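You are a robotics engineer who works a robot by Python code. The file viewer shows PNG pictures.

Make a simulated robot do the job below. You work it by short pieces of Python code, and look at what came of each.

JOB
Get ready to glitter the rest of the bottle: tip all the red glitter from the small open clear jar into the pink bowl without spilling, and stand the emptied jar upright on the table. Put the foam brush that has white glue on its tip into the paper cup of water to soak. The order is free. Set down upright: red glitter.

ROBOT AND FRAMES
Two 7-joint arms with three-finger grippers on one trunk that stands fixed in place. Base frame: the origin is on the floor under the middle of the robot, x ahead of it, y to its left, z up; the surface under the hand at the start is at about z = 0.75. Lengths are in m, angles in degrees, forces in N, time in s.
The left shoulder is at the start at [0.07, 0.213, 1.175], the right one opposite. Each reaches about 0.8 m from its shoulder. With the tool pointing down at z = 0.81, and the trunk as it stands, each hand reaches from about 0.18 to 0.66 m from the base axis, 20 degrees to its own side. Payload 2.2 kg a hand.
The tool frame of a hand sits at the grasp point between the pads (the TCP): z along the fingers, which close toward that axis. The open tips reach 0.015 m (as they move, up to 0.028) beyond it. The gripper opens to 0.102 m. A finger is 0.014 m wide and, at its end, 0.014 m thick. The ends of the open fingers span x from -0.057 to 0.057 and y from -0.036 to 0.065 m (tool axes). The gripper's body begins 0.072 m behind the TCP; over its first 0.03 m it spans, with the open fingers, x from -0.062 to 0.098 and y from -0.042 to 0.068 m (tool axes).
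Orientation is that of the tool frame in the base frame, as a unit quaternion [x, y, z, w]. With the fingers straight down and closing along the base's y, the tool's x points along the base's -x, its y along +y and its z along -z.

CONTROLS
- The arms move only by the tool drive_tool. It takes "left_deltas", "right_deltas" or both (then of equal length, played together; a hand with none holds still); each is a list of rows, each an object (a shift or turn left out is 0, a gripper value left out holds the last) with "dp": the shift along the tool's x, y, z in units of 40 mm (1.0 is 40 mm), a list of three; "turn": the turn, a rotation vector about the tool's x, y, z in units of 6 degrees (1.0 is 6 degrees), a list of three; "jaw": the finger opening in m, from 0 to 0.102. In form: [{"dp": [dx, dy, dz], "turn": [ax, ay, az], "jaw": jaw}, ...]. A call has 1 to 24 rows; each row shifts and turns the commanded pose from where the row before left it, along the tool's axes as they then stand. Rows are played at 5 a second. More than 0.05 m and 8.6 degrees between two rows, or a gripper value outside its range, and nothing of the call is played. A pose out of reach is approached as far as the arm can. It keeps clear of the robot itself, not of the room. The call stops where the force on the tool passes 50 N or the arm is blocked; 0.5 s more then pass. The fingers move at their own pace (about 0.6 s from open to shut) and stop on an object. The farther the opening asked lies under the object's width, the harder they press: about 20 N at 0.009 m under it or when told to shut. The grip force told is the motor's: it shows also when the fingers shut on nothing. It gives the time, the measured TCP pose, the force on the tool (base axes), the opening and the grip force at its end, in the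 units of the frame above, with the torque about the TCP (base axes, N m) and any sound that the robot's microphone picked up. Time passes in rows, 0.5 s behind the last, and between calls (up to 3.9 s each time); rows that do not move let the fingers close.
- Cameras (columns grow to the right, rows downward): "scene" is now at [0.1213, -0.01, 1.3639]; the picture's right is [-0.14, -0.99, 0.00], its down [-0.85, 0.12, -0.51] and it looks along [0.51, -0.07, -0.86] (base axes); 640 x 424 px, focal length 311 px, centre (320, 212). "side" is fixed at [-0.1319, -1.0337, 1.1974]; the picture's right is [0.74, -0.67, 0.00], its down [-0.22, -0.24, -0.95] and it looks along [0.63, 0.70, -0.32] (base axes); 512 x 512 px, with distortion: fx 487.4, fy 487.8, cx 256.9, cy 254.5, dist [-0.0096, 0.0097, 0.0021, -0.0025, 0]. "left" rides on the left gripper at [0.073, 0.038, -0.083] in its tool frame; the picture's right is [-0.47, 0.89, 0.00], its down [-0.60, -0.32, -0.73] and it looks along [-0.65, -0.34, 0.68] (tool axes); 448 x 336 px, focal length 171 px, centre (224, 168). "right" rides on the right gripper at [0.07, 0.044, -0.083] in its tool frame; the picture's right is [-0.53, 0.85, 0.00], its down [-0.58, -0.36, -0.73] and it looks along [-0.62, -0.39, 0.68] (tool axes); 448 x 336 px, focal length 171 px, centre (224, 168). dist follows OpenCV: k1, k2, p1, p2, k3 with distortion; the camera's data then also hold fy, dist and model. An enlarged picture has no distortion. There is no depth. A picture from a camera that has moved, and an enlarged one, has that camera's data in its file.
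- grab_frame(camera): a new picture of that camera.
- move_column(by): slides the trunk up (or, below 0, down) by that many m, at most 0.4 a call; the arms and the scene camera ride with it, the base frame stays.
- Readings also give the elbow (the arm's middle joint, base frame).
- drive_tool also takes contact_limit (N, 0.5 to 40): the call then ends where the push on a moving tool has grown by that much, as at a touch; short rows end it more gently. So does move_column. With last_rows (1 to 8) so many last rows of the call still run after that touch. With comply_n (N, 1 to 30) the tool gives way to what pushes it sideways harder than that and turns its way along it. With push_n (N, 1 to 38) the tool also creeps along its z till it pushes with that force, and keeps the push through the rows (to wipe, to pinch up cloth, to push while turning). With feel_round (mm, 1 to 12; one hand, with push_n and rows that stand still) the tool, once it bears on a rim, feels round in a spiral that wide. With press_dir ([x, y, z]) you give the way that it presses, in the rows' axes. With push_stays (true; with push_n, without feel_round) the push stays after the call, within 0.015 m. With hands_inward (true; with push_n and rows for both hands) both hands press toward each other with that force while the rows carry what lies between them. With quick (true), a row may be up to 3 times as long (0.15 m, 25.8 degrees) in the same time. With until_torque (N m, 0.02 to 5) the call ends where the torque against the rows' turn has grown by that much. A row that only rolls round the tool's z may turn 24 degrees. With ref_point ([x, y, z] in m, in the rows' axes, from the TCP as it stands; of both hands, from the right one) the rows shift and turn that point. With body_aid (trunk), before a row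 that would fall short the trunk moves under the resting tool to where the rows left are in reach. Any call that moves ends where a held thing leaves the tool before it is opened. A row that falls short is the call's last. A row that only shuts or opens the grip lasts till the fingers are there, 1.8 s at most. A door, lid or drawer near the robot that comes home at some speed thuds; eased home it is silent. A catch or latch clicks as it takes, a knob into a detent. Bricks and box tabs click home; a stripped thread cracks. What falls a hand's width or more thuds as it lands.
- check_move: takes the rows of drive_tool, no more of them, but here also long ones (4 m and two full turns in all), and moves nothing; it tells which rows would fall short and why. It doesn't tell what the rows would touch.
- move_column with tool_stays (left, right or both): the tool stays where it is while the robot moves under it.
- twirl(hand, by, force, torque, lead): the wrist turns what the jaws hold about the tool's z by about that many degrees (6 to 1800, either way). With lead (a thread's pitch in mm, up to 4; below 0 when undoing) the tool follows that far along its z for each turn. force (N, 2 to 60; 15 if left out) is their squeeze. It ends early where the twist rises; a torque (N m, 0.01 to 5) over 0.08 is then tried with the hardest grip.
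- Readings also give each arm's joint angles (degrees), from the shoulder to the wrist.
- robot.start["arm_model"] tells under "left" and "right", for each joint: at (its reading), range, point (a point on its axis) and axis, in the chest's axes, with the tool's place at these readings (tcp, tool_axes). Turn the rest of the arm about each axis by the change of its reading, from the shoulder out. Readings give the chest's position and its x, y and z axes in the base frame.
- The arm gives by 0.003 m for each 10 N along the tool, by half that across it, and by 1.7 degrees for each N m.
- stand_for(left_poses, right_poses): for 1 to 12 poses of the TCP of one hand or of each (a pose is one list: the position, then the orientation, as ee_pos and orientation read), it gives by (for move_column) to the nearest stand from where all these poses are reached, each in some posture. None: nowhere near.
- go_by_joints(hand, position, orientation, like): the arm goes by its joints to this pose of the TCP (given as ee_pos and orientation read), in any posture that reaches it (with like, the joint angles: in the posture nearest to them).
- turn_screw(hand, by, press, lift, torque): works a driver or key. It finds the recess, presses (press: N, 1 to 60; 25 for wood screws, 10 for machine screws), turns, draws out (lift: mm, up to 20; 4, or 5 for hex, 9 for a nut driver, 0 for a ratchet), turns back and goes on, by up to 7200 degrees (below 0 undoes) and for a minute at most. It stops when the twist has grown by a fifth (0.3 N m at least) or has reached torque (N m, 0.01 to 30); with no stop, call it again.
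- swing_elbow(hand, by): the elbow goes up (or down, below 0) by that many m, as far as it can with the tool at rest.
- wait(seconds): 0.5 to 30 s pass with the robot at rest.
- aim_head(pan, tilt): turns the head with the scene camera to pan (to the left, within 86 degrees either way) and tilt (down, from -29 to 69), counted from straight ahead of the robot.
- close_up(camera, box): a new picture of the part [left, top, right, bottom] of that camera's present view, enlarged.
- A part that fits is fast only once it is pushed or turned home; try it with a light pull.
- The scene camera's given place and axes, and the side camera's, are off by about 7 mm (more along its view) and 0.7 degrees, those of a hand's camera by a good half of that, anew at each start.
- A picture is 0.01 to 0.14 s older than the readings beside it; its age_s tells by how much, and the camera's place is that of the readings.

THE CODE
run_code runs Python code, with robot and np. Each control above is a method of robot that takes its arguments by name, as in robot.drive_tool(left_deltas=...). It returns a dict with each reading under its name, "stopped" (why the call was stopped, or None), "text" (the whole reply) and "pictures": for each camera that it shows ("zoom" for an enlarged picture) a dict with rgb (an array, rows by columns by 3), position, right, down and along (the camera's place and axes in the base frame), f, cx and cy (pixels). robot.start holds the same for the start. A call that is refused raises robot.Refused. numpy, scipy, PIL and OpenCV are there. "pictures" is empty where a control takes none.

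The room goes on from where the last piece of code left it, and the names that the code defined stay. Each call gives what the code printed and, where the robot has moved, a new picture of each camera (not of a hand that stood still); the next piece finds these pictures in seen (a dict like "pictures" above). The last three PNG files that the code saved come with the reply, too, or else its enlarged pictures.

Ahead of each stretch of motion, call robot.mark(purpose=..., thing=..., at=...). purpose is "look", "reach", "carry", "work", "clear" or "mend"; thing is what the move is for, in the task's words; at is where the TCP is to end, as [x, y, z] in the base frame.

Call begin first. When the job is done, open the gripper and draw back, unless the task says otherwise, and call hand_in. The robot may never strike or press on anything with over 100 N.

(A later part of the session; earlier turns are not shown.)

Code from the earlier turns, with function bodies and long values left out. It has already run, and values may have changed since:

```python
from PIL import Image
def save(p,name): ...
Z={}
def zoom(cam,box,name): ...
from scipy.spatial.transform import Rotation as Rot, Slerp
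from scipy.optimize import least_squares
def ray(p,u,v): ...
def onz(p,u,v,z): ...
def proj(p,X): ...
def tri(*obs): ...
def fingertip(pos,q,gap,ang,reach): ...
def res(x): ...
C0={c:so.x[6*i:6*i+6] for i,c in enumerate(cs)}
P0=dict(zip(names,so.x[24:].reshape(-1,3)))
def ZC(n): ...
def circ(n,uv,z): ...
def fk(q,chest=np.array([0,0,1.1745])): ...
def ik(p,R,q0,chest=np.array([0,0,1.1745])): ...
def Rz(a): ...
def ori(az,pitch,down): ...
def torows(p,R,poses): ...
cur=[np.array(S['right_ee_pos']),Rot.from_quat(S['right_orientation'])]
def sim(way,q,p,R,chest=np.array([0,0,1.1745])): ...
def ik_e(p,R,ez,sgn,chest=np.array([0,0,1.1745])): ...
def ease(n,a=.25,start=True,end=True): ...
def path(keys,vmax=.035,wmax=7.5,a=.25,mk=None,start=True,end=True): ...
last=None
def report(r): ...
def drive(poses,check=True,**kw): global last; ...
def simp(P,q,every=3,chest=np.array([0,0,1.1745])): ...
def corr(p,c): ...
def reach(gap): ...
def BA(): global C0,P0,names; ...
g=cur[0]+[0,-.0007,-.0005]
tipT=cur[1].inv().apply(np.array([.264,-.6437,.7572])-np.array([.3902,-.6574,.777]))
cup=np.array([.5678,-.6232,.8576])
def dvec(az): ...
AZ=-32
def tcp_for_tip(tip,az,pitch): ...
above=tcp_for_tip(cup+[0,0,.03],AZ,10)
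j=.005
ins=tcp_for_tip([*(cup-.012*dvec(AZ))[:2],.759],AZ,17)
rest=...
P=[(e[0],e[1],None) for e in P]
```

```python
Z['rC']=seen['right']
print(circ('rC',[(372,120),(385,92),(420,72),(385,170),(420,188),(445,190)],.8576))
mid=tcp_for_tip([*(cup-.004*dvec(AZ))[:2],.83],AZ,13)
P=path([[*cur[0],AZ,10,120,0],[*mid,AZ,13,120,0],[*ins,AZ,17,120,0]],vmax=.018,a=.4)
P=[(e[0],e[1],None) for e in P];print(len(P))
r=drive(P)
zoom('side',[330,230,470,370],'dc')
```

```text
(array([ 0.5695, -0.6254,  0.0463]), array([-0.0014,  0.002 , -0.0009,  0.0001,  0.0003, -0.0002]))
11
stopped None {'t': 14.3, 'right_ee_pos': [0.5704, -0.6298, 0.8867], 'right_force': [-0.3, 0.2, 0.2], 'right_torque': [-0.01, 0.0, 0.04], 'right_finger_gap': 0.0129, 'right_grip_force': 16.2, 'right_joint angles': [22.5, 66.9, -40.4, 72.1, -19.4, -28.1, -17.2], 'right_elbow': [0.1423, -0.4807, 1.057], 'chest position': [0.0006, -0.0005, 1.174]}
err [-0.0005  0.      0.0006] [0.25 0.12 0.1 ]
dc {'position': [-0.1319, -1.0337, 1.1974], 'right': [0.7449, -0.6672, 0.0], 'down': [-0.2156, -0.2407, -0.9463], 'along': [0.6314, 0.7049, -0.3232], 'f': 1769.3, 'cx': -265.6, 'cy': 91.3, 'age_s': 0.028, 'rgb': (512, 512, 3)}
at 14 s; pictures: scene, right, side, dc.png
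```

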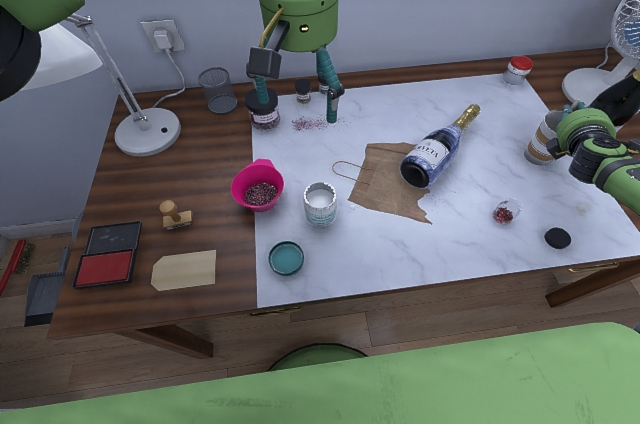

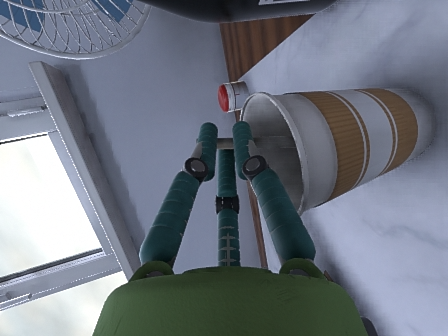

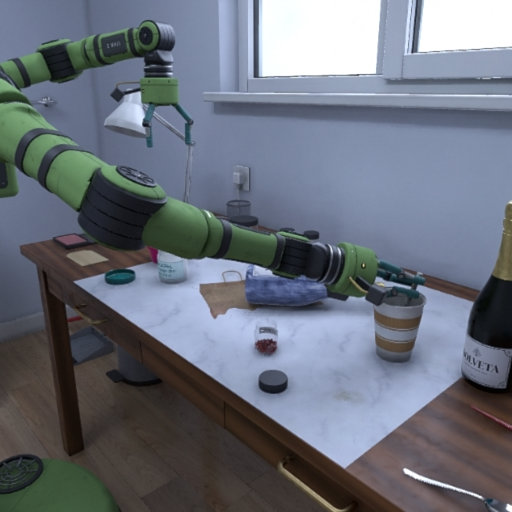

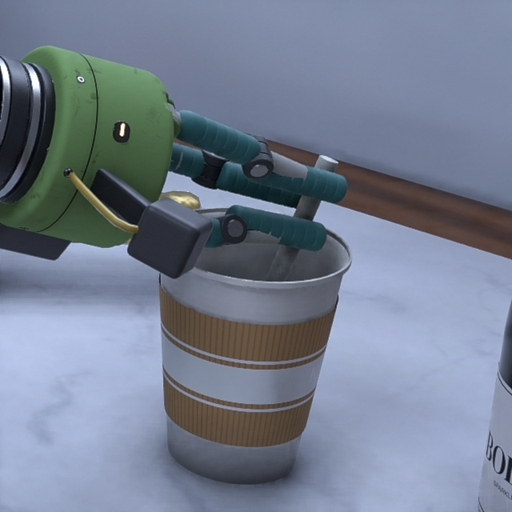

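```python
out=ins-.045*dvec(AZ)+[0,0,.045]
robot.mark(purpose='clear',thing='foam brush in the paper cup',at=np.round(out,3).tolist())
P=[(cur[0],cur[1],.027),(cur[0],cur[1],.027)]+path([[*cur[0],AZ,17,120,.027],[*(ins-.014*dvec(AZ)+[0,0,.02]),AZ,17,120,.027],[*out,AZ+1,17,124,.034]],vmax=.016,a=.4)
print(len(P))
r=drive(P)
zoom('side',[330,230,470,370],'dc');zoom('right',[200,60,380,195],'rc2')
```

```text
8
stopped None {'t': 16.6, 'right_ee_pos': [0.5334, -0.6063, 0.9312], 'right_force': [0.4, -0.4, 0.5], 'right_torque': [0.03, 0.04, -0.04], 'right_finger_gap': 0.0312, 'right_grip_force': 0.1, 'right_joint angles': [14.5, 81.3, -40.5, 92.0, -14.8, -37.6, -14.6], 'right_elbow': [0.1066, -0.511, 1.1206], 'chest position': [0.0005, -0.0004, 1.174]}
err [ 0.0006 -0.0003  0.0001] [ 0.17  0.18 -0.14]
dc {'position': [-0.1319, -1.0337, 1.1974], 'right': [0.7449, -0.6672, 0.0], 'down': [-0.2156, -0.2407, -0.9463], 'along': [0.6314, 0.7049, -0.3232], 'f': 1769.3, 'cx': -265.6, 'cy': 91.3, 'age_s': 0.016, 'rgb': (512, 512, 3)}
rc2 {'position': [0.4228, -0.6331, 0.9579], 'right': [-0.2667, 0.1292, -0.9551], 'down': [-0.2515, 0.9473, 0.1984], 'along': [0.9303, 0.2932, -0.2201], 'f': 425.9, 'cx': 59.7, 'cy': 268.8, 'age_s': 0.016, 'rgb': (336, 448, 3)}
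at 17 s; pictures: scene, right, side, dc.png, rc2.png
```

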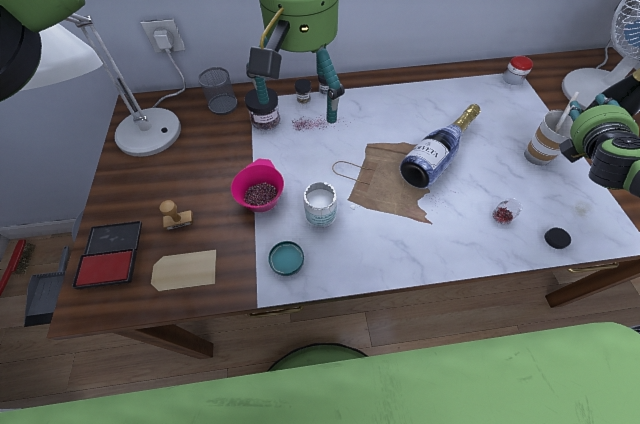

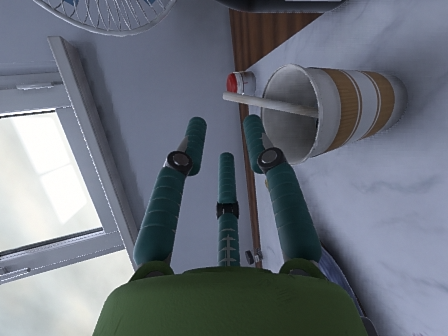

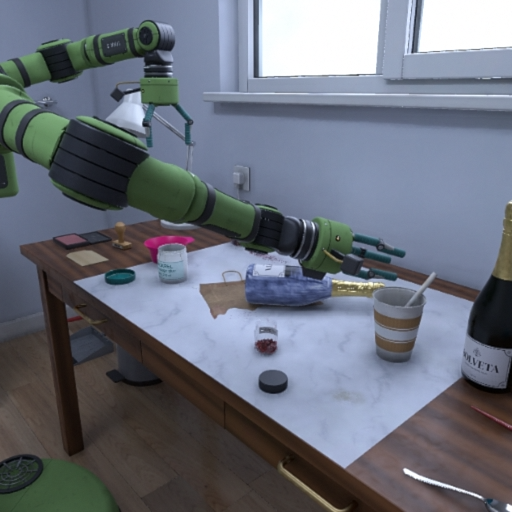

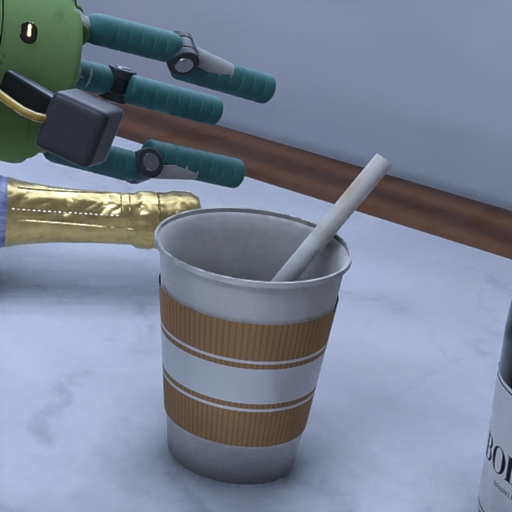

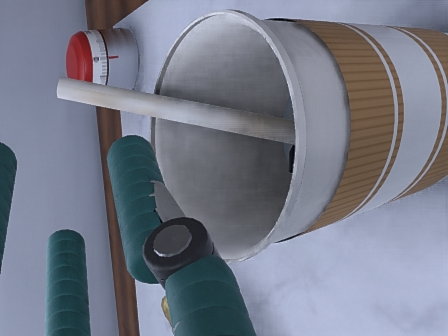

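```python
print('handle top',tri((ZC('dc'),381,159),(ZC('rc2'),59,89)))
TZ=.748; jar=np.array([.410,-.458,TZ]); HJ=.050; HP=.0245; AL=15; AJ=-6
pT=np.array([0,-.016,.015])
Rg=ori(AJ,AL,270); Gj=jar+[0,0,HP]-Rg.apply(pT); print(Gj)
prej=Gj-.04*dvec(AJ)+[0,0,.04]
P=path([[*cur[0],AZ+1,17,124,.034],[.45,-.54,.925,-26,17,175,.05],[.375,-.47,.88,-14,16,240,.07],[*prej,AJ,AL,270,.076]],vmax=.035,wmax=8.4,a=.2)
print(len(P)); print(robot.check_move(right_deltas=torows(*cur,P[:24]))['text'])
qq=simp(P,last['right_joint angles'])
P2=path([[*prej,AJ,AL,270,.076],[*Gj,AJ,AL,270,.076]],vmax=.015); qq=simp(P2,qq)
P3=path([[*Gj,AJ,AL,270,0],[.40,-.445,.85,0,AL,270,0],[.41,-.33,.90,18,AL,270,0],[.44,-.15,.915,35,AL,266,0],[.48,.04,.91,38,AL,256,0],[.51,.11,.89,32,AL,240,0]],vmax=.035); print(len(P3)); qq=simp(P3,qq,2)
P4=path([[.51,.11,.89,32,AL,240,0],[.52,.085,.86,30,10,180,0],[.52,.075,.86,30,3,100,0]]); qq=simp(P4,qq,2)
ch=P[3::4]+[P[-1],P2[-1]]+P3[2::3]+[P3[-1]]+P4[4::5]+[P4[-1]];print(len(ch))
print(robot.check_move(right_deltas=torows(*cur,ch))['text'])
```

```text
handle top (array([ 0.6219, -0.6542,  0.8988]), [0.002, 0.002])
[ 0.3997089  -0.45691836  0.7918371 ]
22
every row is in reach
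   2 [ 0.512 -0.59   0.931] [ 11.  86. -43.  99. -19. -42. -18.] dq 3 er 0.0 [ 0.1  -0.51  1.14]
   5 [ 0.473 -0.559  0.928] [  6.  94. -48. 109. -26. -49. -30.] dq 4 er 0.0 [ 0.09 -0.52  1.18]
   8 [ 0.439 -0.53   0.923] [  1.  99. -52. 117. -33. -55. -46.] dq 6 er 0.0 [ 0.09 -0.51  1.2 ]
   11 [ 0.408 -0.503  0.91 ] [ -4. 100. -55. 122. -42. -61. -63.] dq 6 er 0.0 [ 0.09 -0.51  1.2 ]
   14 [ 0.383 -0.479  0.891] [ -9.  99. -57. 123. -51. -65. -83.] dq 7 er 0.0 [ 0.09 -0.51  1.2 ]
   17 [ 0.368 -0.462  0.864] [ -13.   95.  -59.  120.  -61.  -66. -103.] dq 7 er 0.0 [ 0.08 -0.52  1.17]
   20 [ 0.36  -0.453  0.834] [ -14.   90.  -59.  113.  -70.  -64. -117.] dq 3 er 0.0 [ 0.08 -0.51  1.15]
   21 [ 0.36  -0.453  0.832] [ -14.   89.  -59.  112.  -71.  -64. -118.] dq 1 er 0.0 [ 0.08 -0.51  1.14]
   2 [ 0.385 -0.455  0.807] [ -10.   83.  -57.  105.  -72.  -57. -119.] dq 3 er 0.0 [ 0.07 -0.51  1.11]
   4 [ 0.4   -0.457  0.792] [  -8.   79.  -57.  101.  -73.  -54. -119.] dq 2 er 0.0 [ 0.07 -0.5   1.09]
24
   1 [ 0.4   -0.456  0.809] [  -9.   82.  -57.  104.  -73.  -54. -118.] dq 3 er 0.0 [ 0.08 -0.51  1.11]
   3 [ 0.4   -0.443  0.854] [  -9.   92.  -57.  112.  -74.  -53. -115.] dq 5 er 0.0 [ 0.08 -0.52  1.16]
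   5 [ 0.404 -0.388  0.886] [  -8.   96.  -55.  120.  -78.  -49. -117.] dq 4 er 0.0 [ 0.09 -0.52  1.18]
   7 [ 0.411 -0.323  0.901] [  -6.   94.  -52.  126.  -78.  -42. -124.] dq 4 er 0.0 [ 0.09 -0.52  1.17]
   9 [ 0.421 -0.256  0.909] [  -2.   87.  -49.  129.  -72.  -31. -136.] dq 7 er 0.0 [ 0.09 -0.51  1.14]
   11 [ 0.432 -0.19   0.914] [   9.   77.  -53.  131.  -52.  -23. -159.] dq 13 er 0.0 [ 0.1  -0.5   1.09]
   13 [ 0.445 -0.124  0.915] [  34.   67.  -77.  131.  -37.  -30. -172.] dq 17 er 0.0 [ 0.15 -0.48  1.06]
   15 [ 0.457 -0.058  0.914] [  49.   54.  -92.  129.  -32.  -41. -172.] dq 7 er 0.0 [ 0.22 -0.44  1.04]
   17 [0.471 0.008 0.912] [  53.   41.  -94.  122.  -26.  -47. -172.] dq 7 er 0.0 [ 0.26 -0.39  1.02]
   19 [0.49  0.068 0.905] [  51.   28.  -91.  113.  -23.  -50. -169.] dq 6 er 0.0 [ 0.29 -0.33  1.  ]
   21 [0.505 0.1   0.894] [  47.   20.  -88.  105.  -24.  -53. -163.] dq 4 er 0.0 [ 0.29 -0.29  0.98]
   23 [0.51 0.11 0.89] [  46.   17.  -86.  102.  -25.  -53. -160.] dq 1 er 0.0 [ 0.28 -0.27  0.97]
   1 [0.511 0.108 0.887] [  44.   17.  -85.  101.  -26.  -52. -157.] dq 2 er 0.0 [ 0.28 -0.27  0.96]
   3 [0.513 0.102 0.88 ] [  40.   17.  -81.  100.  -29.  -49. -148.] dq 5 er 0.0 [ 0.26 -0.27  0.95]
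   5 [0.517 0.095 0.87 ] [  34.   17.  -76.   98.  -33.  -45. -136.] dq 6 er 0.0 [ 0.24 -0.27  0.93]
   7 [0.519 0.089 0.863] [  28.   16.  -70.   97.  -37.  -40. -124.] dq 6 er 0.0 [ 0.22 -0.27  0.92]
   9 [0.52  0.085 0.86 ] [  23.   14.  -63.   96.  -40.  -36. -113.] dq 5 er 0.0 [ 0.2  -0.26  0.9 ]
   11 [0.52  0.082 0.86 ] [  18.   12.  -57.   96.  -41.  -31. -103.] dq 5 er 0.0 [ 0.18 -0.25  0.89]
   13 [0.52 0.08 0.86] [ 13.   9. -51.  95. -42. -26. -94.] dq 4 er 0.0 [ 0.16 -0.24  0.89]
   15 [0.52  0.078 0.86 ] [  9.   6. -45.  95. -40. -20. -86.] dq 4 er 0.0 [ 0.14 -0.22  0.88]
   17 [0.52  0.076 0.86 ] [  5.   3. -40.  94. -37. -15. -79.] dq 3 er 0.0 [ 0.12 -0.21  0.88]
   19 [0.52  0.075 0.86 ] [  3.   0. -36.  93. -33. -12. -74.] dq 2 er 0.0 [ 0.11 -0.2   0.87]
   21 [0.52  0.075 0.86 ] [  2.  -1. -35.  93. -30. -10. -71.] dq 1 er 0.0 [ 0.11 -0.19  0.87]
   22 [0.52  0.075 0.86 ] [  2.  -1. -35.  93. -30.  -9. -70.] dq 0 er 0.0 [ 0.11 -0.19  0.87]
21
every row is in reach
at 17 s; pictures: scene, side
```

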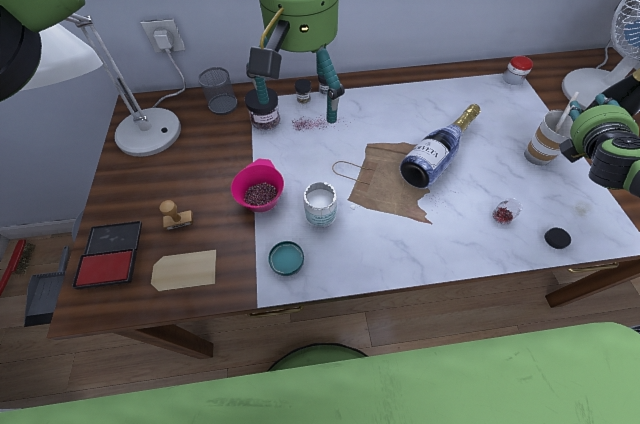

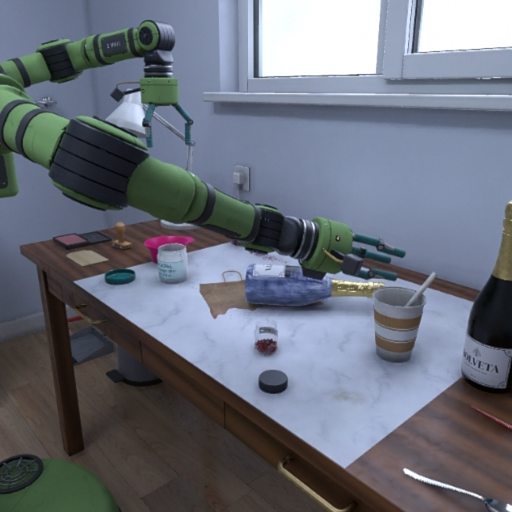

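```python
robot.mark(purpose='reach',thing='small open clear jar of red glitter',at=np.round(Gj,3).tolist())
r=drive(P)
H2=(np.array(last['right_ee_pos']),Rot.from_quat(last['right_orientation']))
u=proj(corr(seen['right'],C0['r']),jar+[0,0,.025])[0];print(u)
zoom('side',[200,260,310,370],'dj2');zoom('right',[int(u[0]-70),int(max(0,u[1]-52)),int(u[0]+70),int(max(0,u[1]-52))+105],'rj2');zoom('scene',[470,175,590,255],'sj2')
```

```text
stopped None {'t': 21.3, 'right_ee_pos': [0.3605, -0.4529, 0.8311], 'right_force': [0.3, 0.6, 0.4], 'right_torque': [0.03, -0.05, 0.02], 'right_finger_gap': 0.0737, 'right_grip_force': 0.0, 'right_joint angles': [-14.4, 89.3, -58.8, 112.8, -70.6, -63.5, -118.0], 'right_elbow': [0.0766, -0.5144, 1.1436], 'chest position': [0.0006, -0.0005, 1.174]}
err [ 0.0006 -0.0002 -0.0007] [ 0.19  0.13 -0.1 ]
[651.07778367 443.65426519]
dj2 {'position': [-0.1319, -1.0337, 1.1974], 'right': [0.7449, -0.6672, 0.0], 'down': [-0.2156, -0.2407, -0.9463], 'along': [0.6314, 0.7049, -0.3232], 'f': 2267.5, 'cx': 264.5, 'cy': -25.1, 'age_s': 0.04, 'rgb': (512, 512, 3)}
Traceback (most recent call last):
  File "code25", line 6, in <module>
    zoom('side',[200,260,310,370],'dj2');zoom('right',[int(u[0]-70),int(max(0,u[1]-52)),int(u[0]+70),int(max(0,u[1]-52))+105],'rj2');zoom('scene',[470,175,590,255],'sj2')
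                                         ~~~~^^^^^^^^^^^^^^^^^^^^^^^^^^^^^^^^^^^^^^^^^^^^^^^^^^^^^^^^^^^^^^^^^^^^^^^^^^^^^^^^^^^^^^^
  File "code1", line 13, in zoom
    r=robot.close_up(camera=cam,box=box); p=r['pictures']['zoom']; Z[name]=p; save(p,name+'.png')
Refused: 581 is not a number from 0 to 448
at 21 s; pictures: scene, right, side, dj2.png
```

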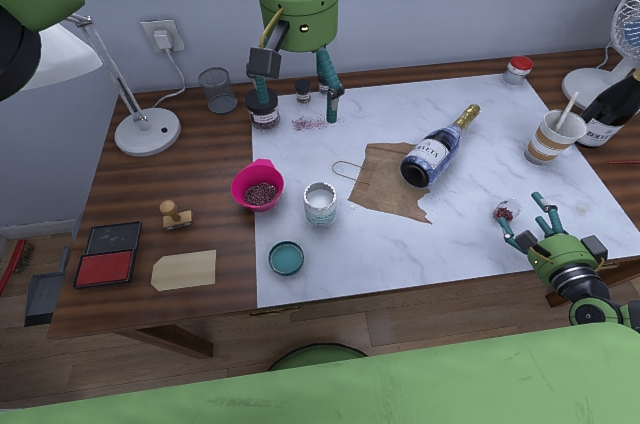

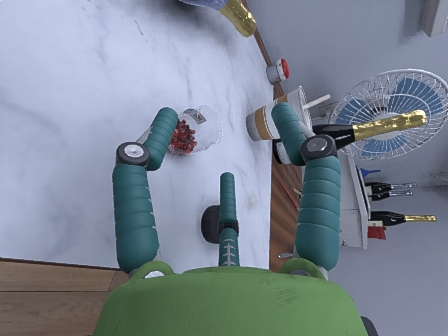

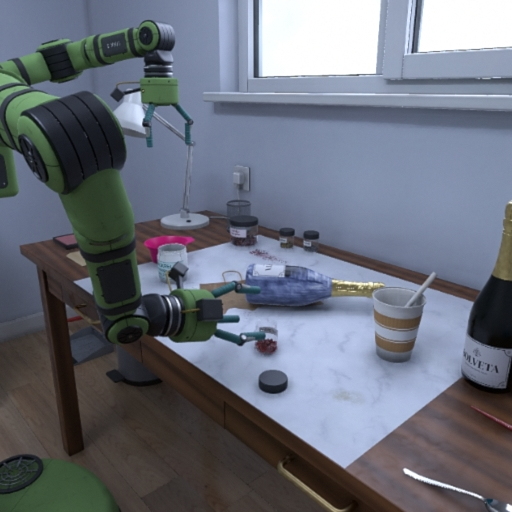

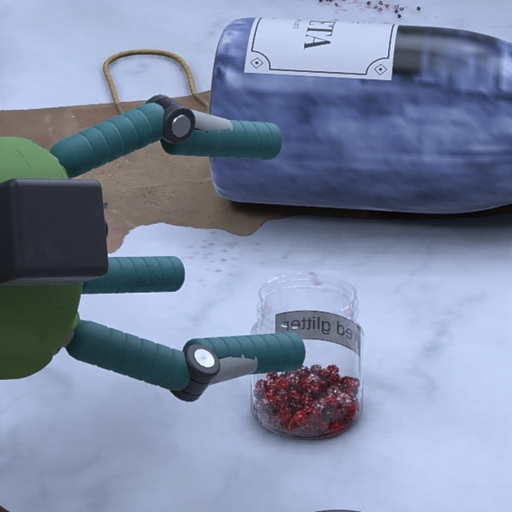

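```python
import cv2
def ring(c,r,ax=(0,0,1),n=40):
    ax=np.array(ax,float);ax/=np.linalg.norm(ax);a=np.cross(ax,[.3,.5,.81] if abs(ax@[.3,.5,.81])<.95 else [1,0,0]);a/=np.linalg.norm(a);b=np.cross(ax,a);t=np.linspace(0,2*np.pi,n,endpoint=False)
    return np.array(c)+r*(np.outer(np.cos(t),a)+np.outer(np.sin(t),b))
def overlay(n,X,k=2):
    im=cv2.resize(np.asarray(Z[n]['rgb']).astype(np.uint8),None,fx=k,fy=k,interpolation=cv2.INTER_CUBIC)
    for u,v in proj(ZC(n),X): cv2.circle(im,(int(round(u*k)),int(round(v*k))),1,(255,255,0),-1)
    Image.fromarray(im).save(n+'.png')
zoom('right',[140,85,260,175],'rj2');zoom('scene',[470,175,590,255],'sj2')
X=np.r_[ring(jar,.0213),ring(jar+[0,0,HJ],.0195),np.concatenate([ring(fingertip(H2[0],H2[1].as_quat(),.074,a,reach(.074)),.007,H2[1].apply([0,0,1]),12) for a in(90,210,330)])]
for n in('rj2','sj2','dj2'): overlay(n,X)
```

```text
rj2 {'position': [0.299, -0.3748, 0.8963], 'right': [0.1621, -0.5558, 0.8154], 'down': [-0.8576, -0.4881, -0.1622], 'along': [0.4882, -0.673, -0.5558], 'f': 638.8, 'cx': 313.6, 'cy': 309.9, 'age_s': 0.04, 'rgb': (336, 448, 3)}
sj2 {'position': [0.1213, -0.01, 1.3629], 'right': [-0.1388, -0.9903, 0.0], 'down': [-0.8492, 0.119, -0.5146], 'along': [0.5096, -0.0714, -0.8575], 'f': 1648.9, 'cx': -793.0, 'cy': 196.1, 'age_s': 0.021, 'rgb': (424, 640, 3)}
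at 21 s; pictures: rj2.png, sj2.png, dj2.png
```

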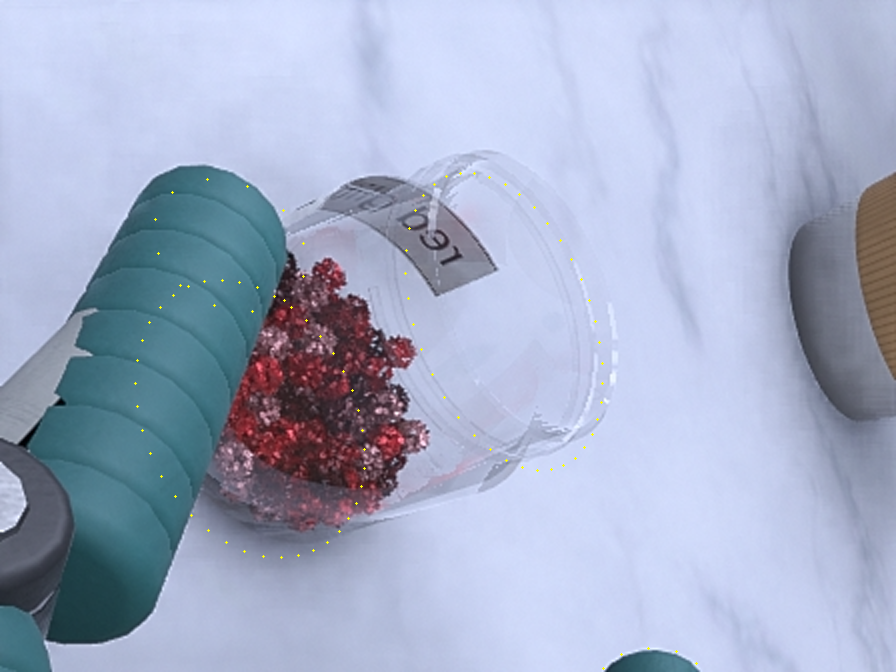

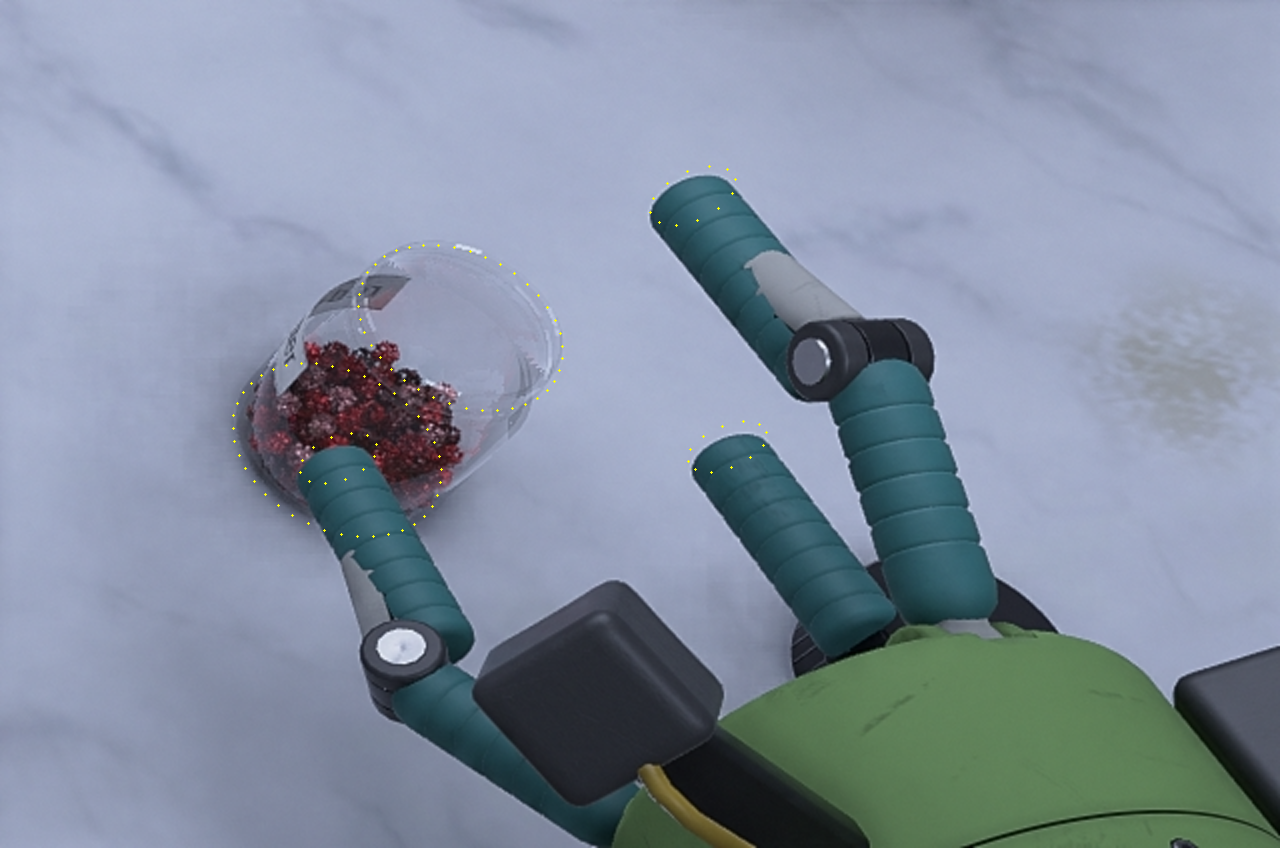

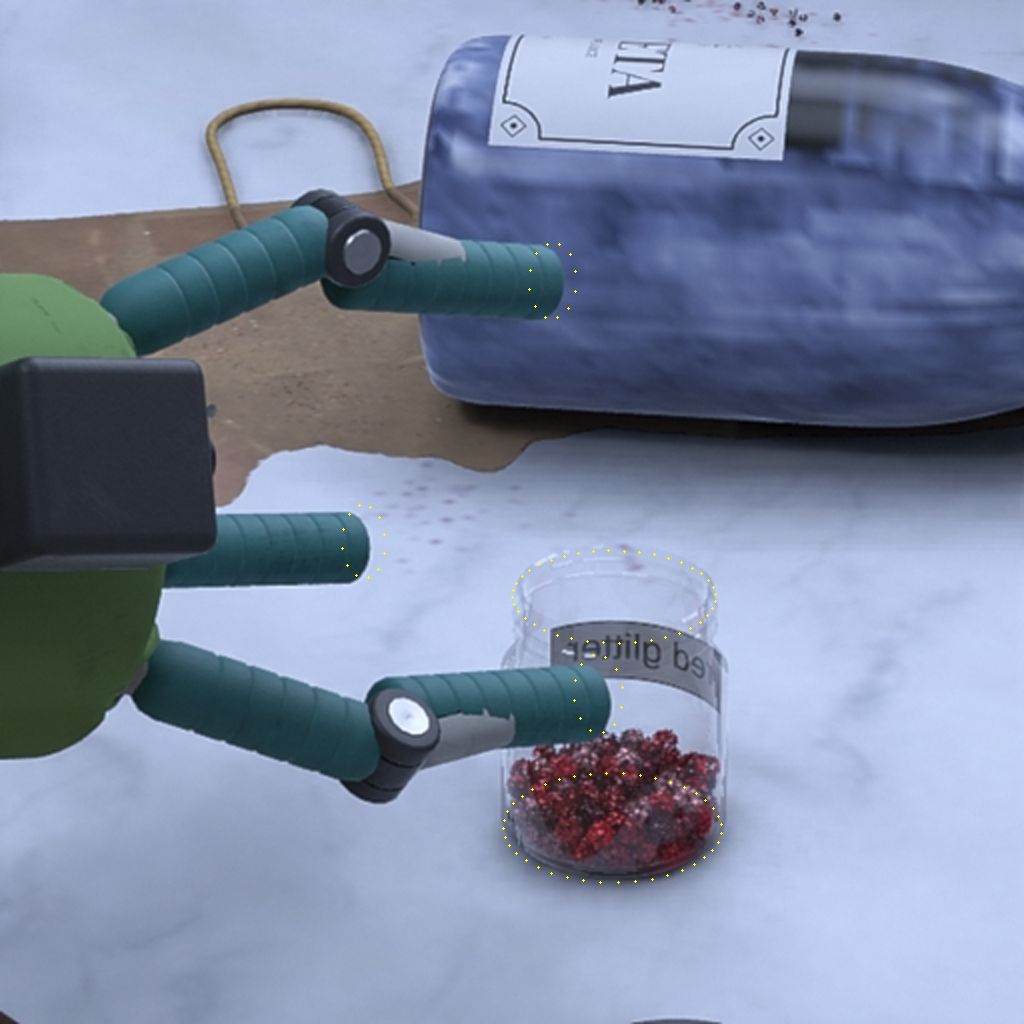

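```python
TZ=.749; jar=np.array([.4122,-.457,TZ]); pT=np.array([0,-.016,.013]); HP=.0235
Gj=jar+[0,0,HP]-Rg.apply(pT); print(Gj)
robot.mark(purpose='reach',thing='small open clear jar of red glitter',at=np.round(Gj,3).tolist())
P=path([[*cur[0],AJ,AL,270,.076],[*(Gj-.022*dvec(AJ)+[0,0,.014]),AJ,AL,270,.076],[*Gj,AJ,AL,270,.066]],vmax=.015,a=.4)
r=drive(P)
zoom('side',[215,290,305,380],'dj2');zoom('right',[140,85,300,205],'rj2');zoom('scene',[470,175,590,255],'sj2')
```

```text
[ 0.40383017 -0.4561203   0.79131946]
stopped None {'t': 22.9, 'right_ee_pos': [0.404, -0.455, 0.7913], 'right_force': [-0.4, 0.3, -0.6], 'right_torque': [0.0, -0.01, 0.03], 'right_finger_gap': 0.0638, 'right_grip_force': 0.1, 'right_joint angles': [-8.4, 78.0, -55.3, 100.6, -72.7, -52.9, -119.3], 'right_elbow': [0.0718, -0.5011, 1.0867], 'chest position': [0.0007, -0.0005, 1.174]}
err [ 0.0002  0.0011 -0.    ] [ 0.24 -0.16 -0.05]
dj2 {'position': [-0.1319, -1.0337, 1.1974], 'right': [0.7449, -0.6672, 0.0], 'down': [-0.2156, -0.2407, -0.9463], 'along': [0.6314, 0.7049, -0.3232], 'f': 2770.8, 'cx': 237.7, 'cy': -201.1, 'age_s': 0.043, 'rgb': (512, 512, 3)}
rj2 {'position': [0.3417, -0.3786, 0.8553], 'right': [0.1601, -0.5557, 0.8158], 'down': [-0.8564, -0.4891, -0.1652], 'along': [0.4909, -0.6722, -0.5542], 'f': 479.1, 'cx': 235.2, 'cy': 232.4, 'age_s': 0.043, 'rgb': (336, 448, 3)}
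sj2 {'position': [0.1213, -0.01, 1.3629], 'right': [-0.1388, -0.9903, 0.0], 'down': [-0.8492, 0.119, -0.5145], 'along': [0.5095, -0.0714, -0.8575], 'f': 1648.9, 'cx': -793.0, 'cy': 196.1, 'age_s': 0.023, 'rgb': (424, 640, 3)}
at 23 s; pictures: scene, right, side, dj2.png, rj2.png, sj2.png
```

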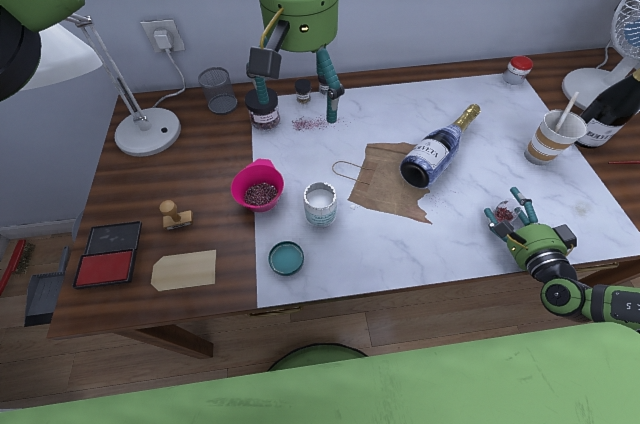

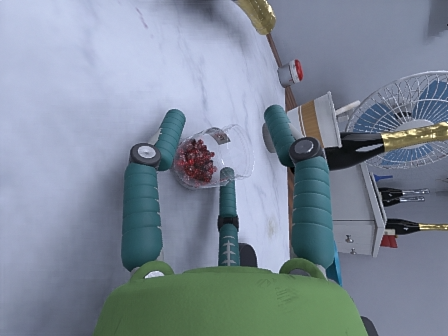

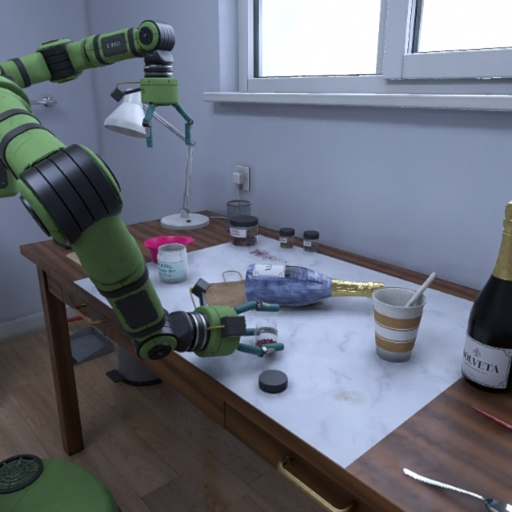

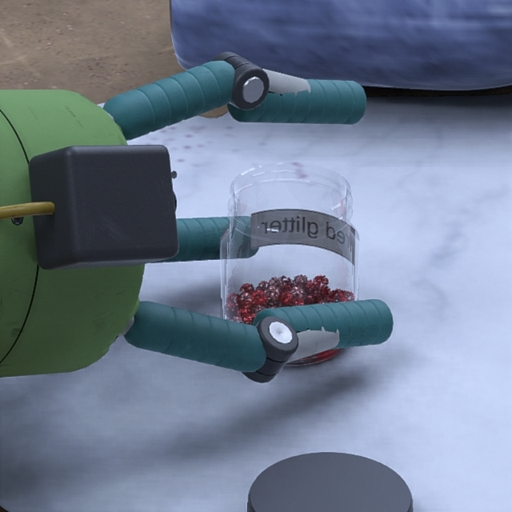

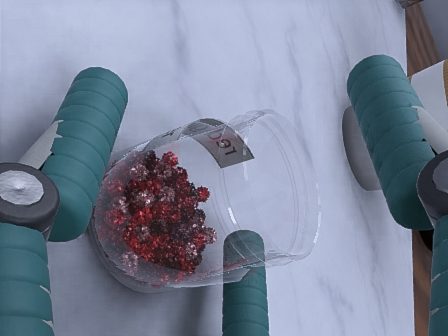

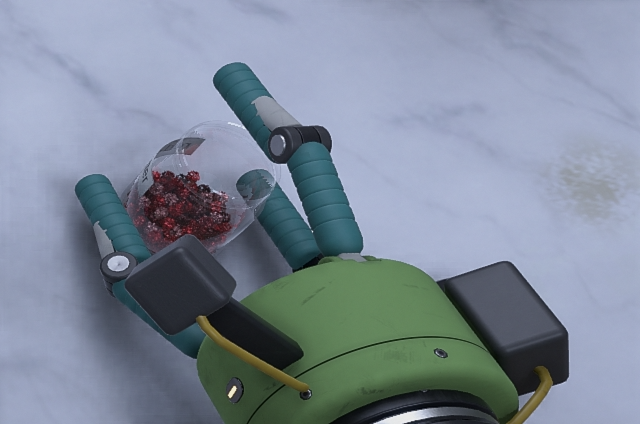

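```python
g=cur[0]+[0,-.0005,0]
r=drive([(g,cur[1],j) for j in(.057,.051,.046,.041,.041)])
zoom('side',[215,290,305,380],'dj3');zoom('right',[140,85,300,205],'rj3');zoom('scene',[470,175,590,255],'sj3')
```

```text
stopped None {'t': 29.5, 'right_ee_pos': [0.4033, -0.4555, 0.7915], 'right_force': [0.0, -0.6, 0.0], 'right_torque': [0.0, 0.02, -0.04], 'right_finger_gap': 0.0457, 'right_grip_force': 12.6, 'right_joint angles': [-8.4, 78.0, -55.3, 100.5, -72.8, -52.8, -119.1], 'right_elbow': [0.0718, -0.5011, 1.0867], 'chest position': [0.0006, -0.0005, 1.174]}
err [-0.0005  0.0011  0.0002] [ 0.24 -0.16 -0.05]
dj3 {'position': [-0.1319, -1.0337, 1.1974], 'right': [0.7449, -0.6672, 0.0], 'down': [-0.2156, -0.2407, -0.9463], 'along': [0.6314, 0.7049, -0.3232], 'f': 2770.8, 'cx': 237.7, 'cy': -201.1, 'age_s': 0.041, 'rgb': (512, 512, 3)}
rj3 {'position': [0.3438, -0.3779, 0.8551], 'right': [0.1604, -0.5556, 0.8159], 'down': [-0.8565, -0.4892, -0.1648], 'along': [0.4906, -0.6723, -0.5544], 'f': 479.1, 'cx': 235.2, 'cy': 232.4, 'age_s': 0.039, 'rgb': (336, 448, 3)}
sj3 {'position': [0.1213, -0.01, 1.3629], 'right': [-0.1388, -0.9903, 0.0], 'down': [-0.8492, 0.119, -0.5145], 'along': [0.5096, -0.0714, -0.8575], 'f': 1648.9, 'cx': -793.0, 'cy': 196.1, 'age_s': 0.036, 'rgb': (424, 640, 3)}
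at 30 s; pictures: scene, right, side, dj3.png, rj3.png, sj3.png
```

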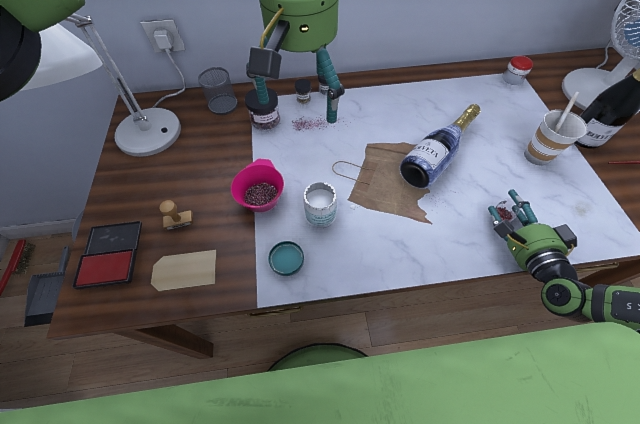

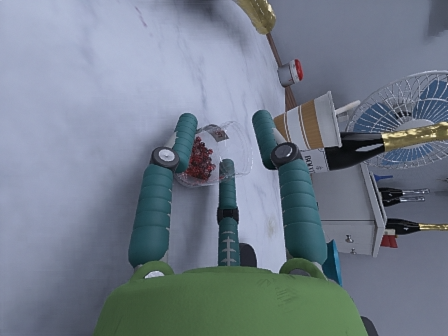

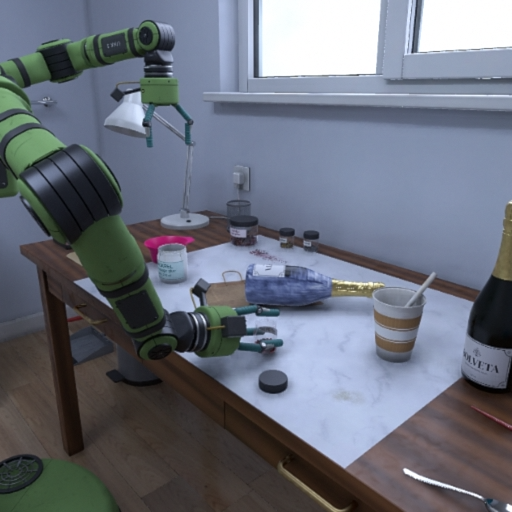

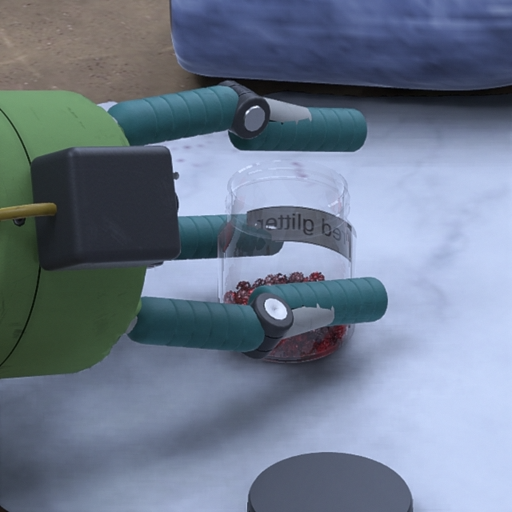

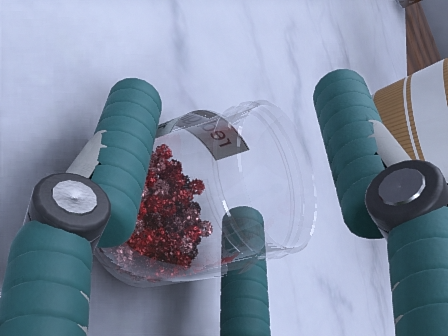

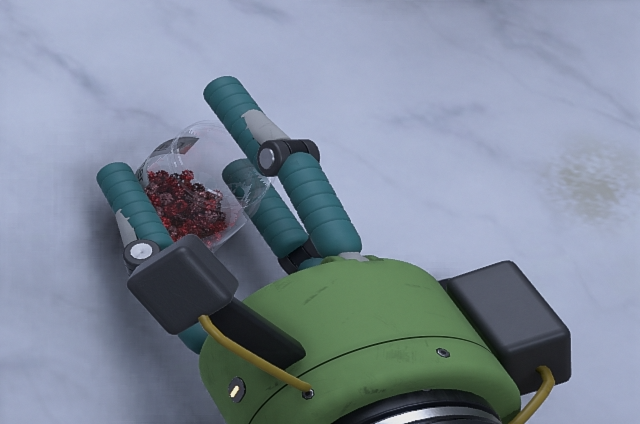

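```python
H3=(np.array(last['right_ee_pos']),Rot.from_quat(last['right_orientation'])); Gcmd=cur[0].copy()
obs=[('s2',[(92,210),(316,183),(215,106),(195,288),(125,138),(285,250)]),('l1',[(231,170),(417,100),(355,31),(293,240),(385,190),(262,83)]),('d3',[(108,190),(357,179),(240,147),(165,217),(150,162)])]
def f(c): return np.concatenate([[np.linalg.norm(onz(ZC(n),u,v,c[2])[:2]-c[:2])-c[3] for u,v in uv] for n,uv in obs])
s=least_squares(f,[.54,.078,.8,.058]);print(s.x,np.round(s.fun,4)); bowl=s.x[:3]; RB=s.x[3]
baseT=cur[1].inv().apply(jar+[0,.001,.001]-H3[0]); aT=cur[1].inv().apply([0,0,1]); mT=baseT+aT*HJ; print(baseT,mT)
def hand_pts(gap):
    rho=gap/2+.007; L=[]; rc=reach(gap)
    for a in(90,210,330):
        for z in np.linspace(rc-.046,rc-.002,8): L.append([*Rz(a).apply([rho,0,z]),.007])
        for t_ in(-.004,.004): L.append([*Rz(a).apply([rho+.009,t_,rc-.051]),.008])
        for t in np.linspace(0,1,8): L.append([*Rz(a).apply([(rho+.009)*(1-t)+.033*t,0,(rc-.051)*(1-t)-.072*t]),.0075])
    for z in np.linspace(-.075,-.135,5): L+=[[*p,.002] for p in ring([0,0,z],.042,n=24)]
    for z in np.linspace(-.15,-.214,4): L.append([0,0,z,.042])
    L+=[[*Rz(150).apply([.062,t_,z_]),.003] for t_ in(-.014,0,.014) for z_ in(-.085,-.105,-.125)]
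    L.append([.075,.047,-.09,.022])
    for h in np.linspace(0,HJ,4): L+=[[*p,.001] for p in ring(baseT+aT*h,.0205,aT,16)]
    return np.array(L)
HPts=hand_pts(.046)
obst={'bowl':np.r_[ring(bowl,RB,n=90),ring(bowl-[0,0,.01],RB-.008,n=60)],'glue':np.concatenate([ring([*P0['glue'][:2],z],r_) for z,r_ in((.83,.031),(.81,.034),(.79,.034))]),
      'bottle':np.concatenate([ring(np.array([.531,-.28,.79])+t*np.array([.183,-.217,0]),.044 if t<.65 else .018,[.183,-.217,0]) for t in np.linspace(0,1,15)])}
def clear(p,R):
    W=p+R.apply(HPts[:,:3]); o={k:round(float((np.linalg.norm(W[:,None]-v[None],axis=2)-HPts[:,3:]).min()),3) for k,v in obst.items()}
    o['table']=round(float((W[:,2]-HPts[:,3]).min()-TZ),3); return o
def lipof(p,R):
    a=R.apply(aT); d=np.array([0,0,-1])+a*a[2]; d/=np.linalg.norm(d); return p+R.apply(mT)+.0185*d
AP=30
def pourpose(k):
    # k: side offset of lip (to the left of the hand), forward offset, lip height over rim, az, pitch, down
    R=ori(*k[3:6]); lip=bowl+k[0]*dvec(k[3]+90)+k[1]*dvec(k[3])+[0,0,k[2]]
    return (lip-lipof(np.zeros(3),R),R,None)
for dn,pit in((235,15),(210,12),(195,10),(180,8),(165,6),(150,5),(135,4),(120,3),(105,2),(90,2)):
    for so_ in (.012,):
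        for h in np.arange(0,.08,.001):
            p,R,_=pourpose([so_,0,h,AP,pit,dn]); c=clear(p,R)
            if c['bowl']>=.006: break
        print(dn,pit,'tilt',round(np.degrees(np.arccos(R.apply(aT)[2]))),'lip h',round(h,3),np.round(p,3),c)
```

```text
[0.5390197  0.07856721 0.80084185 0.05824688] [ 0.0003  0.0002 -0.0003  0.0001  0.0008 -0.0009  0.0007 -0.0008 -0.0012
  0.0004 -0.0009 -0.001   0.0014 -0.0006  0.001   0.0012 -0.0004]
[ 0.00043304 -0.03778152  0.01934112] [0.00043304 0.01051477 0.00640017]
235 15 tilt 34 lip h 0.04 [0.516 0.104 0.844] {'bowl': 0.006, 'glue': 0.029, 'bottle': 0.274, 'table': 0.048}
210 12 tilt 58 lip h 0.033 [0.519 0.102 0.845] {'bowl': 0.006, 'glue': 0.024, 'bottle': 0.27, 'table': 0.055}
195 10 tilt 73 lip h 0.03 [0.52  0.099 0.847] {'bowl': 0.006, 'glue': 0.02, 'bottle': 0.272, 'table': 0.055}
180 8 tilt 88 lip h 0.026 [0.522 0.096 0.846] {'bowl': 0.006, 'glue': 0.024, 'bottle': 0.277, 'table': 0.046}
165 6 tilt 103 lip h 0.02 [0.524 0.091 0.842] {'bowl': 0.006, 'glue': 0.029, 'bottle': 0.256, 'table': 0.036}
150 5 tilt 117 lip h 0.013 [0.525 0.086 0.836] {'bowl': 0.006, 'glue': 0.021, 'bottle': 0.23, 'table': 0.029}
135 4 tilt 132 lip h 0.015 [0.525 0.081 0.837] {'bowl': 0.006, 'glue': 0.012, 'bottle': 0.211, 'table': 0.028}
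120 3 tilt 145 lip h 0.024 [0.525 0.076 0.845] {'bowl': 0.006, 'glue': -0.001, 'bottle': 0.201, 'table': 0.036}
105 2 tilt 157 lip h 0.031 [0.521 0.073 0.849] {'bowl': 0.006, 'glue': -0.003, 'bottle': 0.201, 'table': 0.046}
90 2 tilt 163 lip h 0.034 [0.512 0.077 0.851] {'bowl': 0.006, 'glue': -0.007, 'bottle': 0.216, 'table': 0.036}
at 30 s; pictures: none, as the robot has not moved
```

```python
def pourkeys(AP): return [[.024,0,.056,AP+8,15,232],[.020,0,.038,AP+3,12,205],[.017,0,.029,AP,9,180],[.014,0,.023,AP,7,165],[.012,0,.020,AP,5,150],[.010,0,.022,AP,4,135],[.008,0,.028,AP,3,120],[.006,.002,.034,AP,2,105]]
for AP in (5,10,15,20):
    K=pourkeys(AP); print('AP',AP)
    for k in K:
        p,R,_=pourpose(k); print('  ',k[5],np.round(p,3),clear(p,R))
    p0=pourpose(K[0])[0]
    P3=path([[*cur[0],AJ,AL,270,0],[.404,-.445,.85,0,AL,270,0],[.415,-.33,.895,18,AL,270,0],[.44,-.15,.91,33,AL,262,0],[.48,.04,.905,AP+16,AL,244,0],[*p0,*K[0][3:6],0]],vmax=.035)
    ch=P3[1::2]+[pourpose(k) for k in K]; ch=[(e[0],e[1]) for e in ch]
    print(len(P3),len(ch),robot.check_move(right_deltas=torows(*cur,ch))['text'])
```

```text
AP 5
   232 [0.522 0.121 0.861] {'bowl': 0.015, 'glue': 0.071, 'bottle': 0.319, 'table': 0.066}
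   205 [0.528 0.115 0.852] {'bowl': 0.01, 'glue': 0.067, 'bottle': 0.318, 'table': 0.061}
   180 [0.53  0.106 0.849] {'bowl': 0.008, 'glue': 0.075, 'bottle': 0.318, 'table': 0.05}
   165 [0.53  0.098 0.845] {'bowl': 0.009, 'glue': 0.073, 'bottle': 0.296, 'table': 0.04}
   150 [0.529 0.091 0.843] {'bowl': 0.013, 'glue': 0.047, 'bottle': 0.272, 'table': 0.036}
   135 [0.528 0.084 0.844] {'bowl': 0.013, 'glue': 0.023, 'bottle': 0.255, 'table': 0.035}
   120 [0.525 0.078 0.849] {'bowl': 0.01, 'glue': 0.003, 'bottle': 0.246, 'table': 0.04}
   105 [0.522 0.075 0.852] {'bowl': 0.009, 'glue': -0.004, 'bottle': 0.246, 'table': 0.049}
24 20 every row is in reach
AP 10
   232 [0.518 0.119 0.861] {'bowl': 0.015, 'glue': 0.064, 'bottle': 0.311, 'table': 0.066}
   205 [0.525 0.114 0.852] {'bowl': 0.01, 'glue': 0.059, 'bottle': 0.31, 'table': 0.061}
   180 [0.528 0.105 0.849] {'bowl': 0.008, 'glue': 0.066, 'bottle': 0.315, 'table': 0.05}
   165 [0.528 0.097 0.845] {'bowl': 0.009, 'glue': 0.066, 'bottle': 0.288, 'table': 0.04}
   150 [0.528 0.09  0.843] {'bowl': 0.013, 'glue': 0.044, 'bottle': 0.263, 'table': 0.036}
   135 [0.527 0.083 0.844] {'bowl': 0.013, 'glue': 0.019, 'bottle': 0.245, 'table': 0.035}
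   120 [0.525 0.077 0.849] {'bowl': 0.01, 'glue': -0.002, 'bottle': 0.235, 'table': 0.04}
   105 [0.523 0.074 0.852] {'bowl': 0.009, 'glue': -0.016, 'bottle': 0.234, 'table': 0.049}
24 20 every row is in reach
AP 15
   232 [0.515 0.117 0.861] {'bowl': 0.015, 'glue': 0.057, 'bottle': 0.303, 'table': 0.066}
   205 [0.522 0.113 0.852] {'bowl': 0.01, 'glue': 0.052, 'bottle': 0.302, 'table': 0.061}
   180 [0.526 0.104 0.849] {'bowl': 0.009, 'glue': 0.058, 'bottle': 0.311, 'table': 0.05}
   165 [0.527 0.096 0.845] {'bowl': 0.009, 'glue': 0.058, 'bottle': 0.28, 'table': 0.04}
   150 [0.527 0.089 0.843] {'bowl': 0.013, 'glue': 0.041, 'bottle': 0.254, 'table': 0.036}
   135 [0.527 0.082 0.844] {'bowl': 0.013, 'glue': 0.018, 'bottle': 0.235, 'table': 0.035}
   120 [0.525 0.076 0.849] {'bowl': 0.01, 'glue': -0.0, 'bottle': 0.224, 'table': 0.04}
   105 [0.523 0.072 0.852] {'bowl': 0.009, 'glue': -0.016, 'bottle': 0.223, 'table': 0.049}
24 20 every row is in reach
AP 20
   232 [0.512 0.115 0.861] {'bowl': 0.015, 'glue': 0.051, 'bottle': 0.293, 'table': 0.066}
   205 [0.519 0.111 0.852] {'bowl': 0.01, 'glue': 0.044, 'bottle': 0.294, 'table': 0.061}
   180 [0.524 0.103 0.849] {'bowl': 0.008, 'glue': 0.049, 'bottle': 0.302, 'table': 0.05}
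   165 [0.525 0.095 0.845] {'bowl': 0.009, 'glue': 0.05, 'bottle': 0.273, 'table': 0.04}
   150 [0.526 0.088 0.843] {'bowl': 0.013, 'glue': 0.04, 'bottle': 0.246, 'table': 0.036}
   135 [0.527 0.081 0.844] {'bowl': 0.013, 'glue': 0.019, 'bottle': 0.226, 'table': 0.035}
   120 [0.526 0.074 0.849] {'bowl': 0.01, 'glue': 0.005, 'bottle': 0.215, 'table': 0.04}
   105 [0.524 0.071 0.852] {'bowl': 0.009, 'glue': -0.005, 'bottle': 0.213, 'table': 0.049}
24 20 every row is in reach
at 33 s; pictures: scene, side
```

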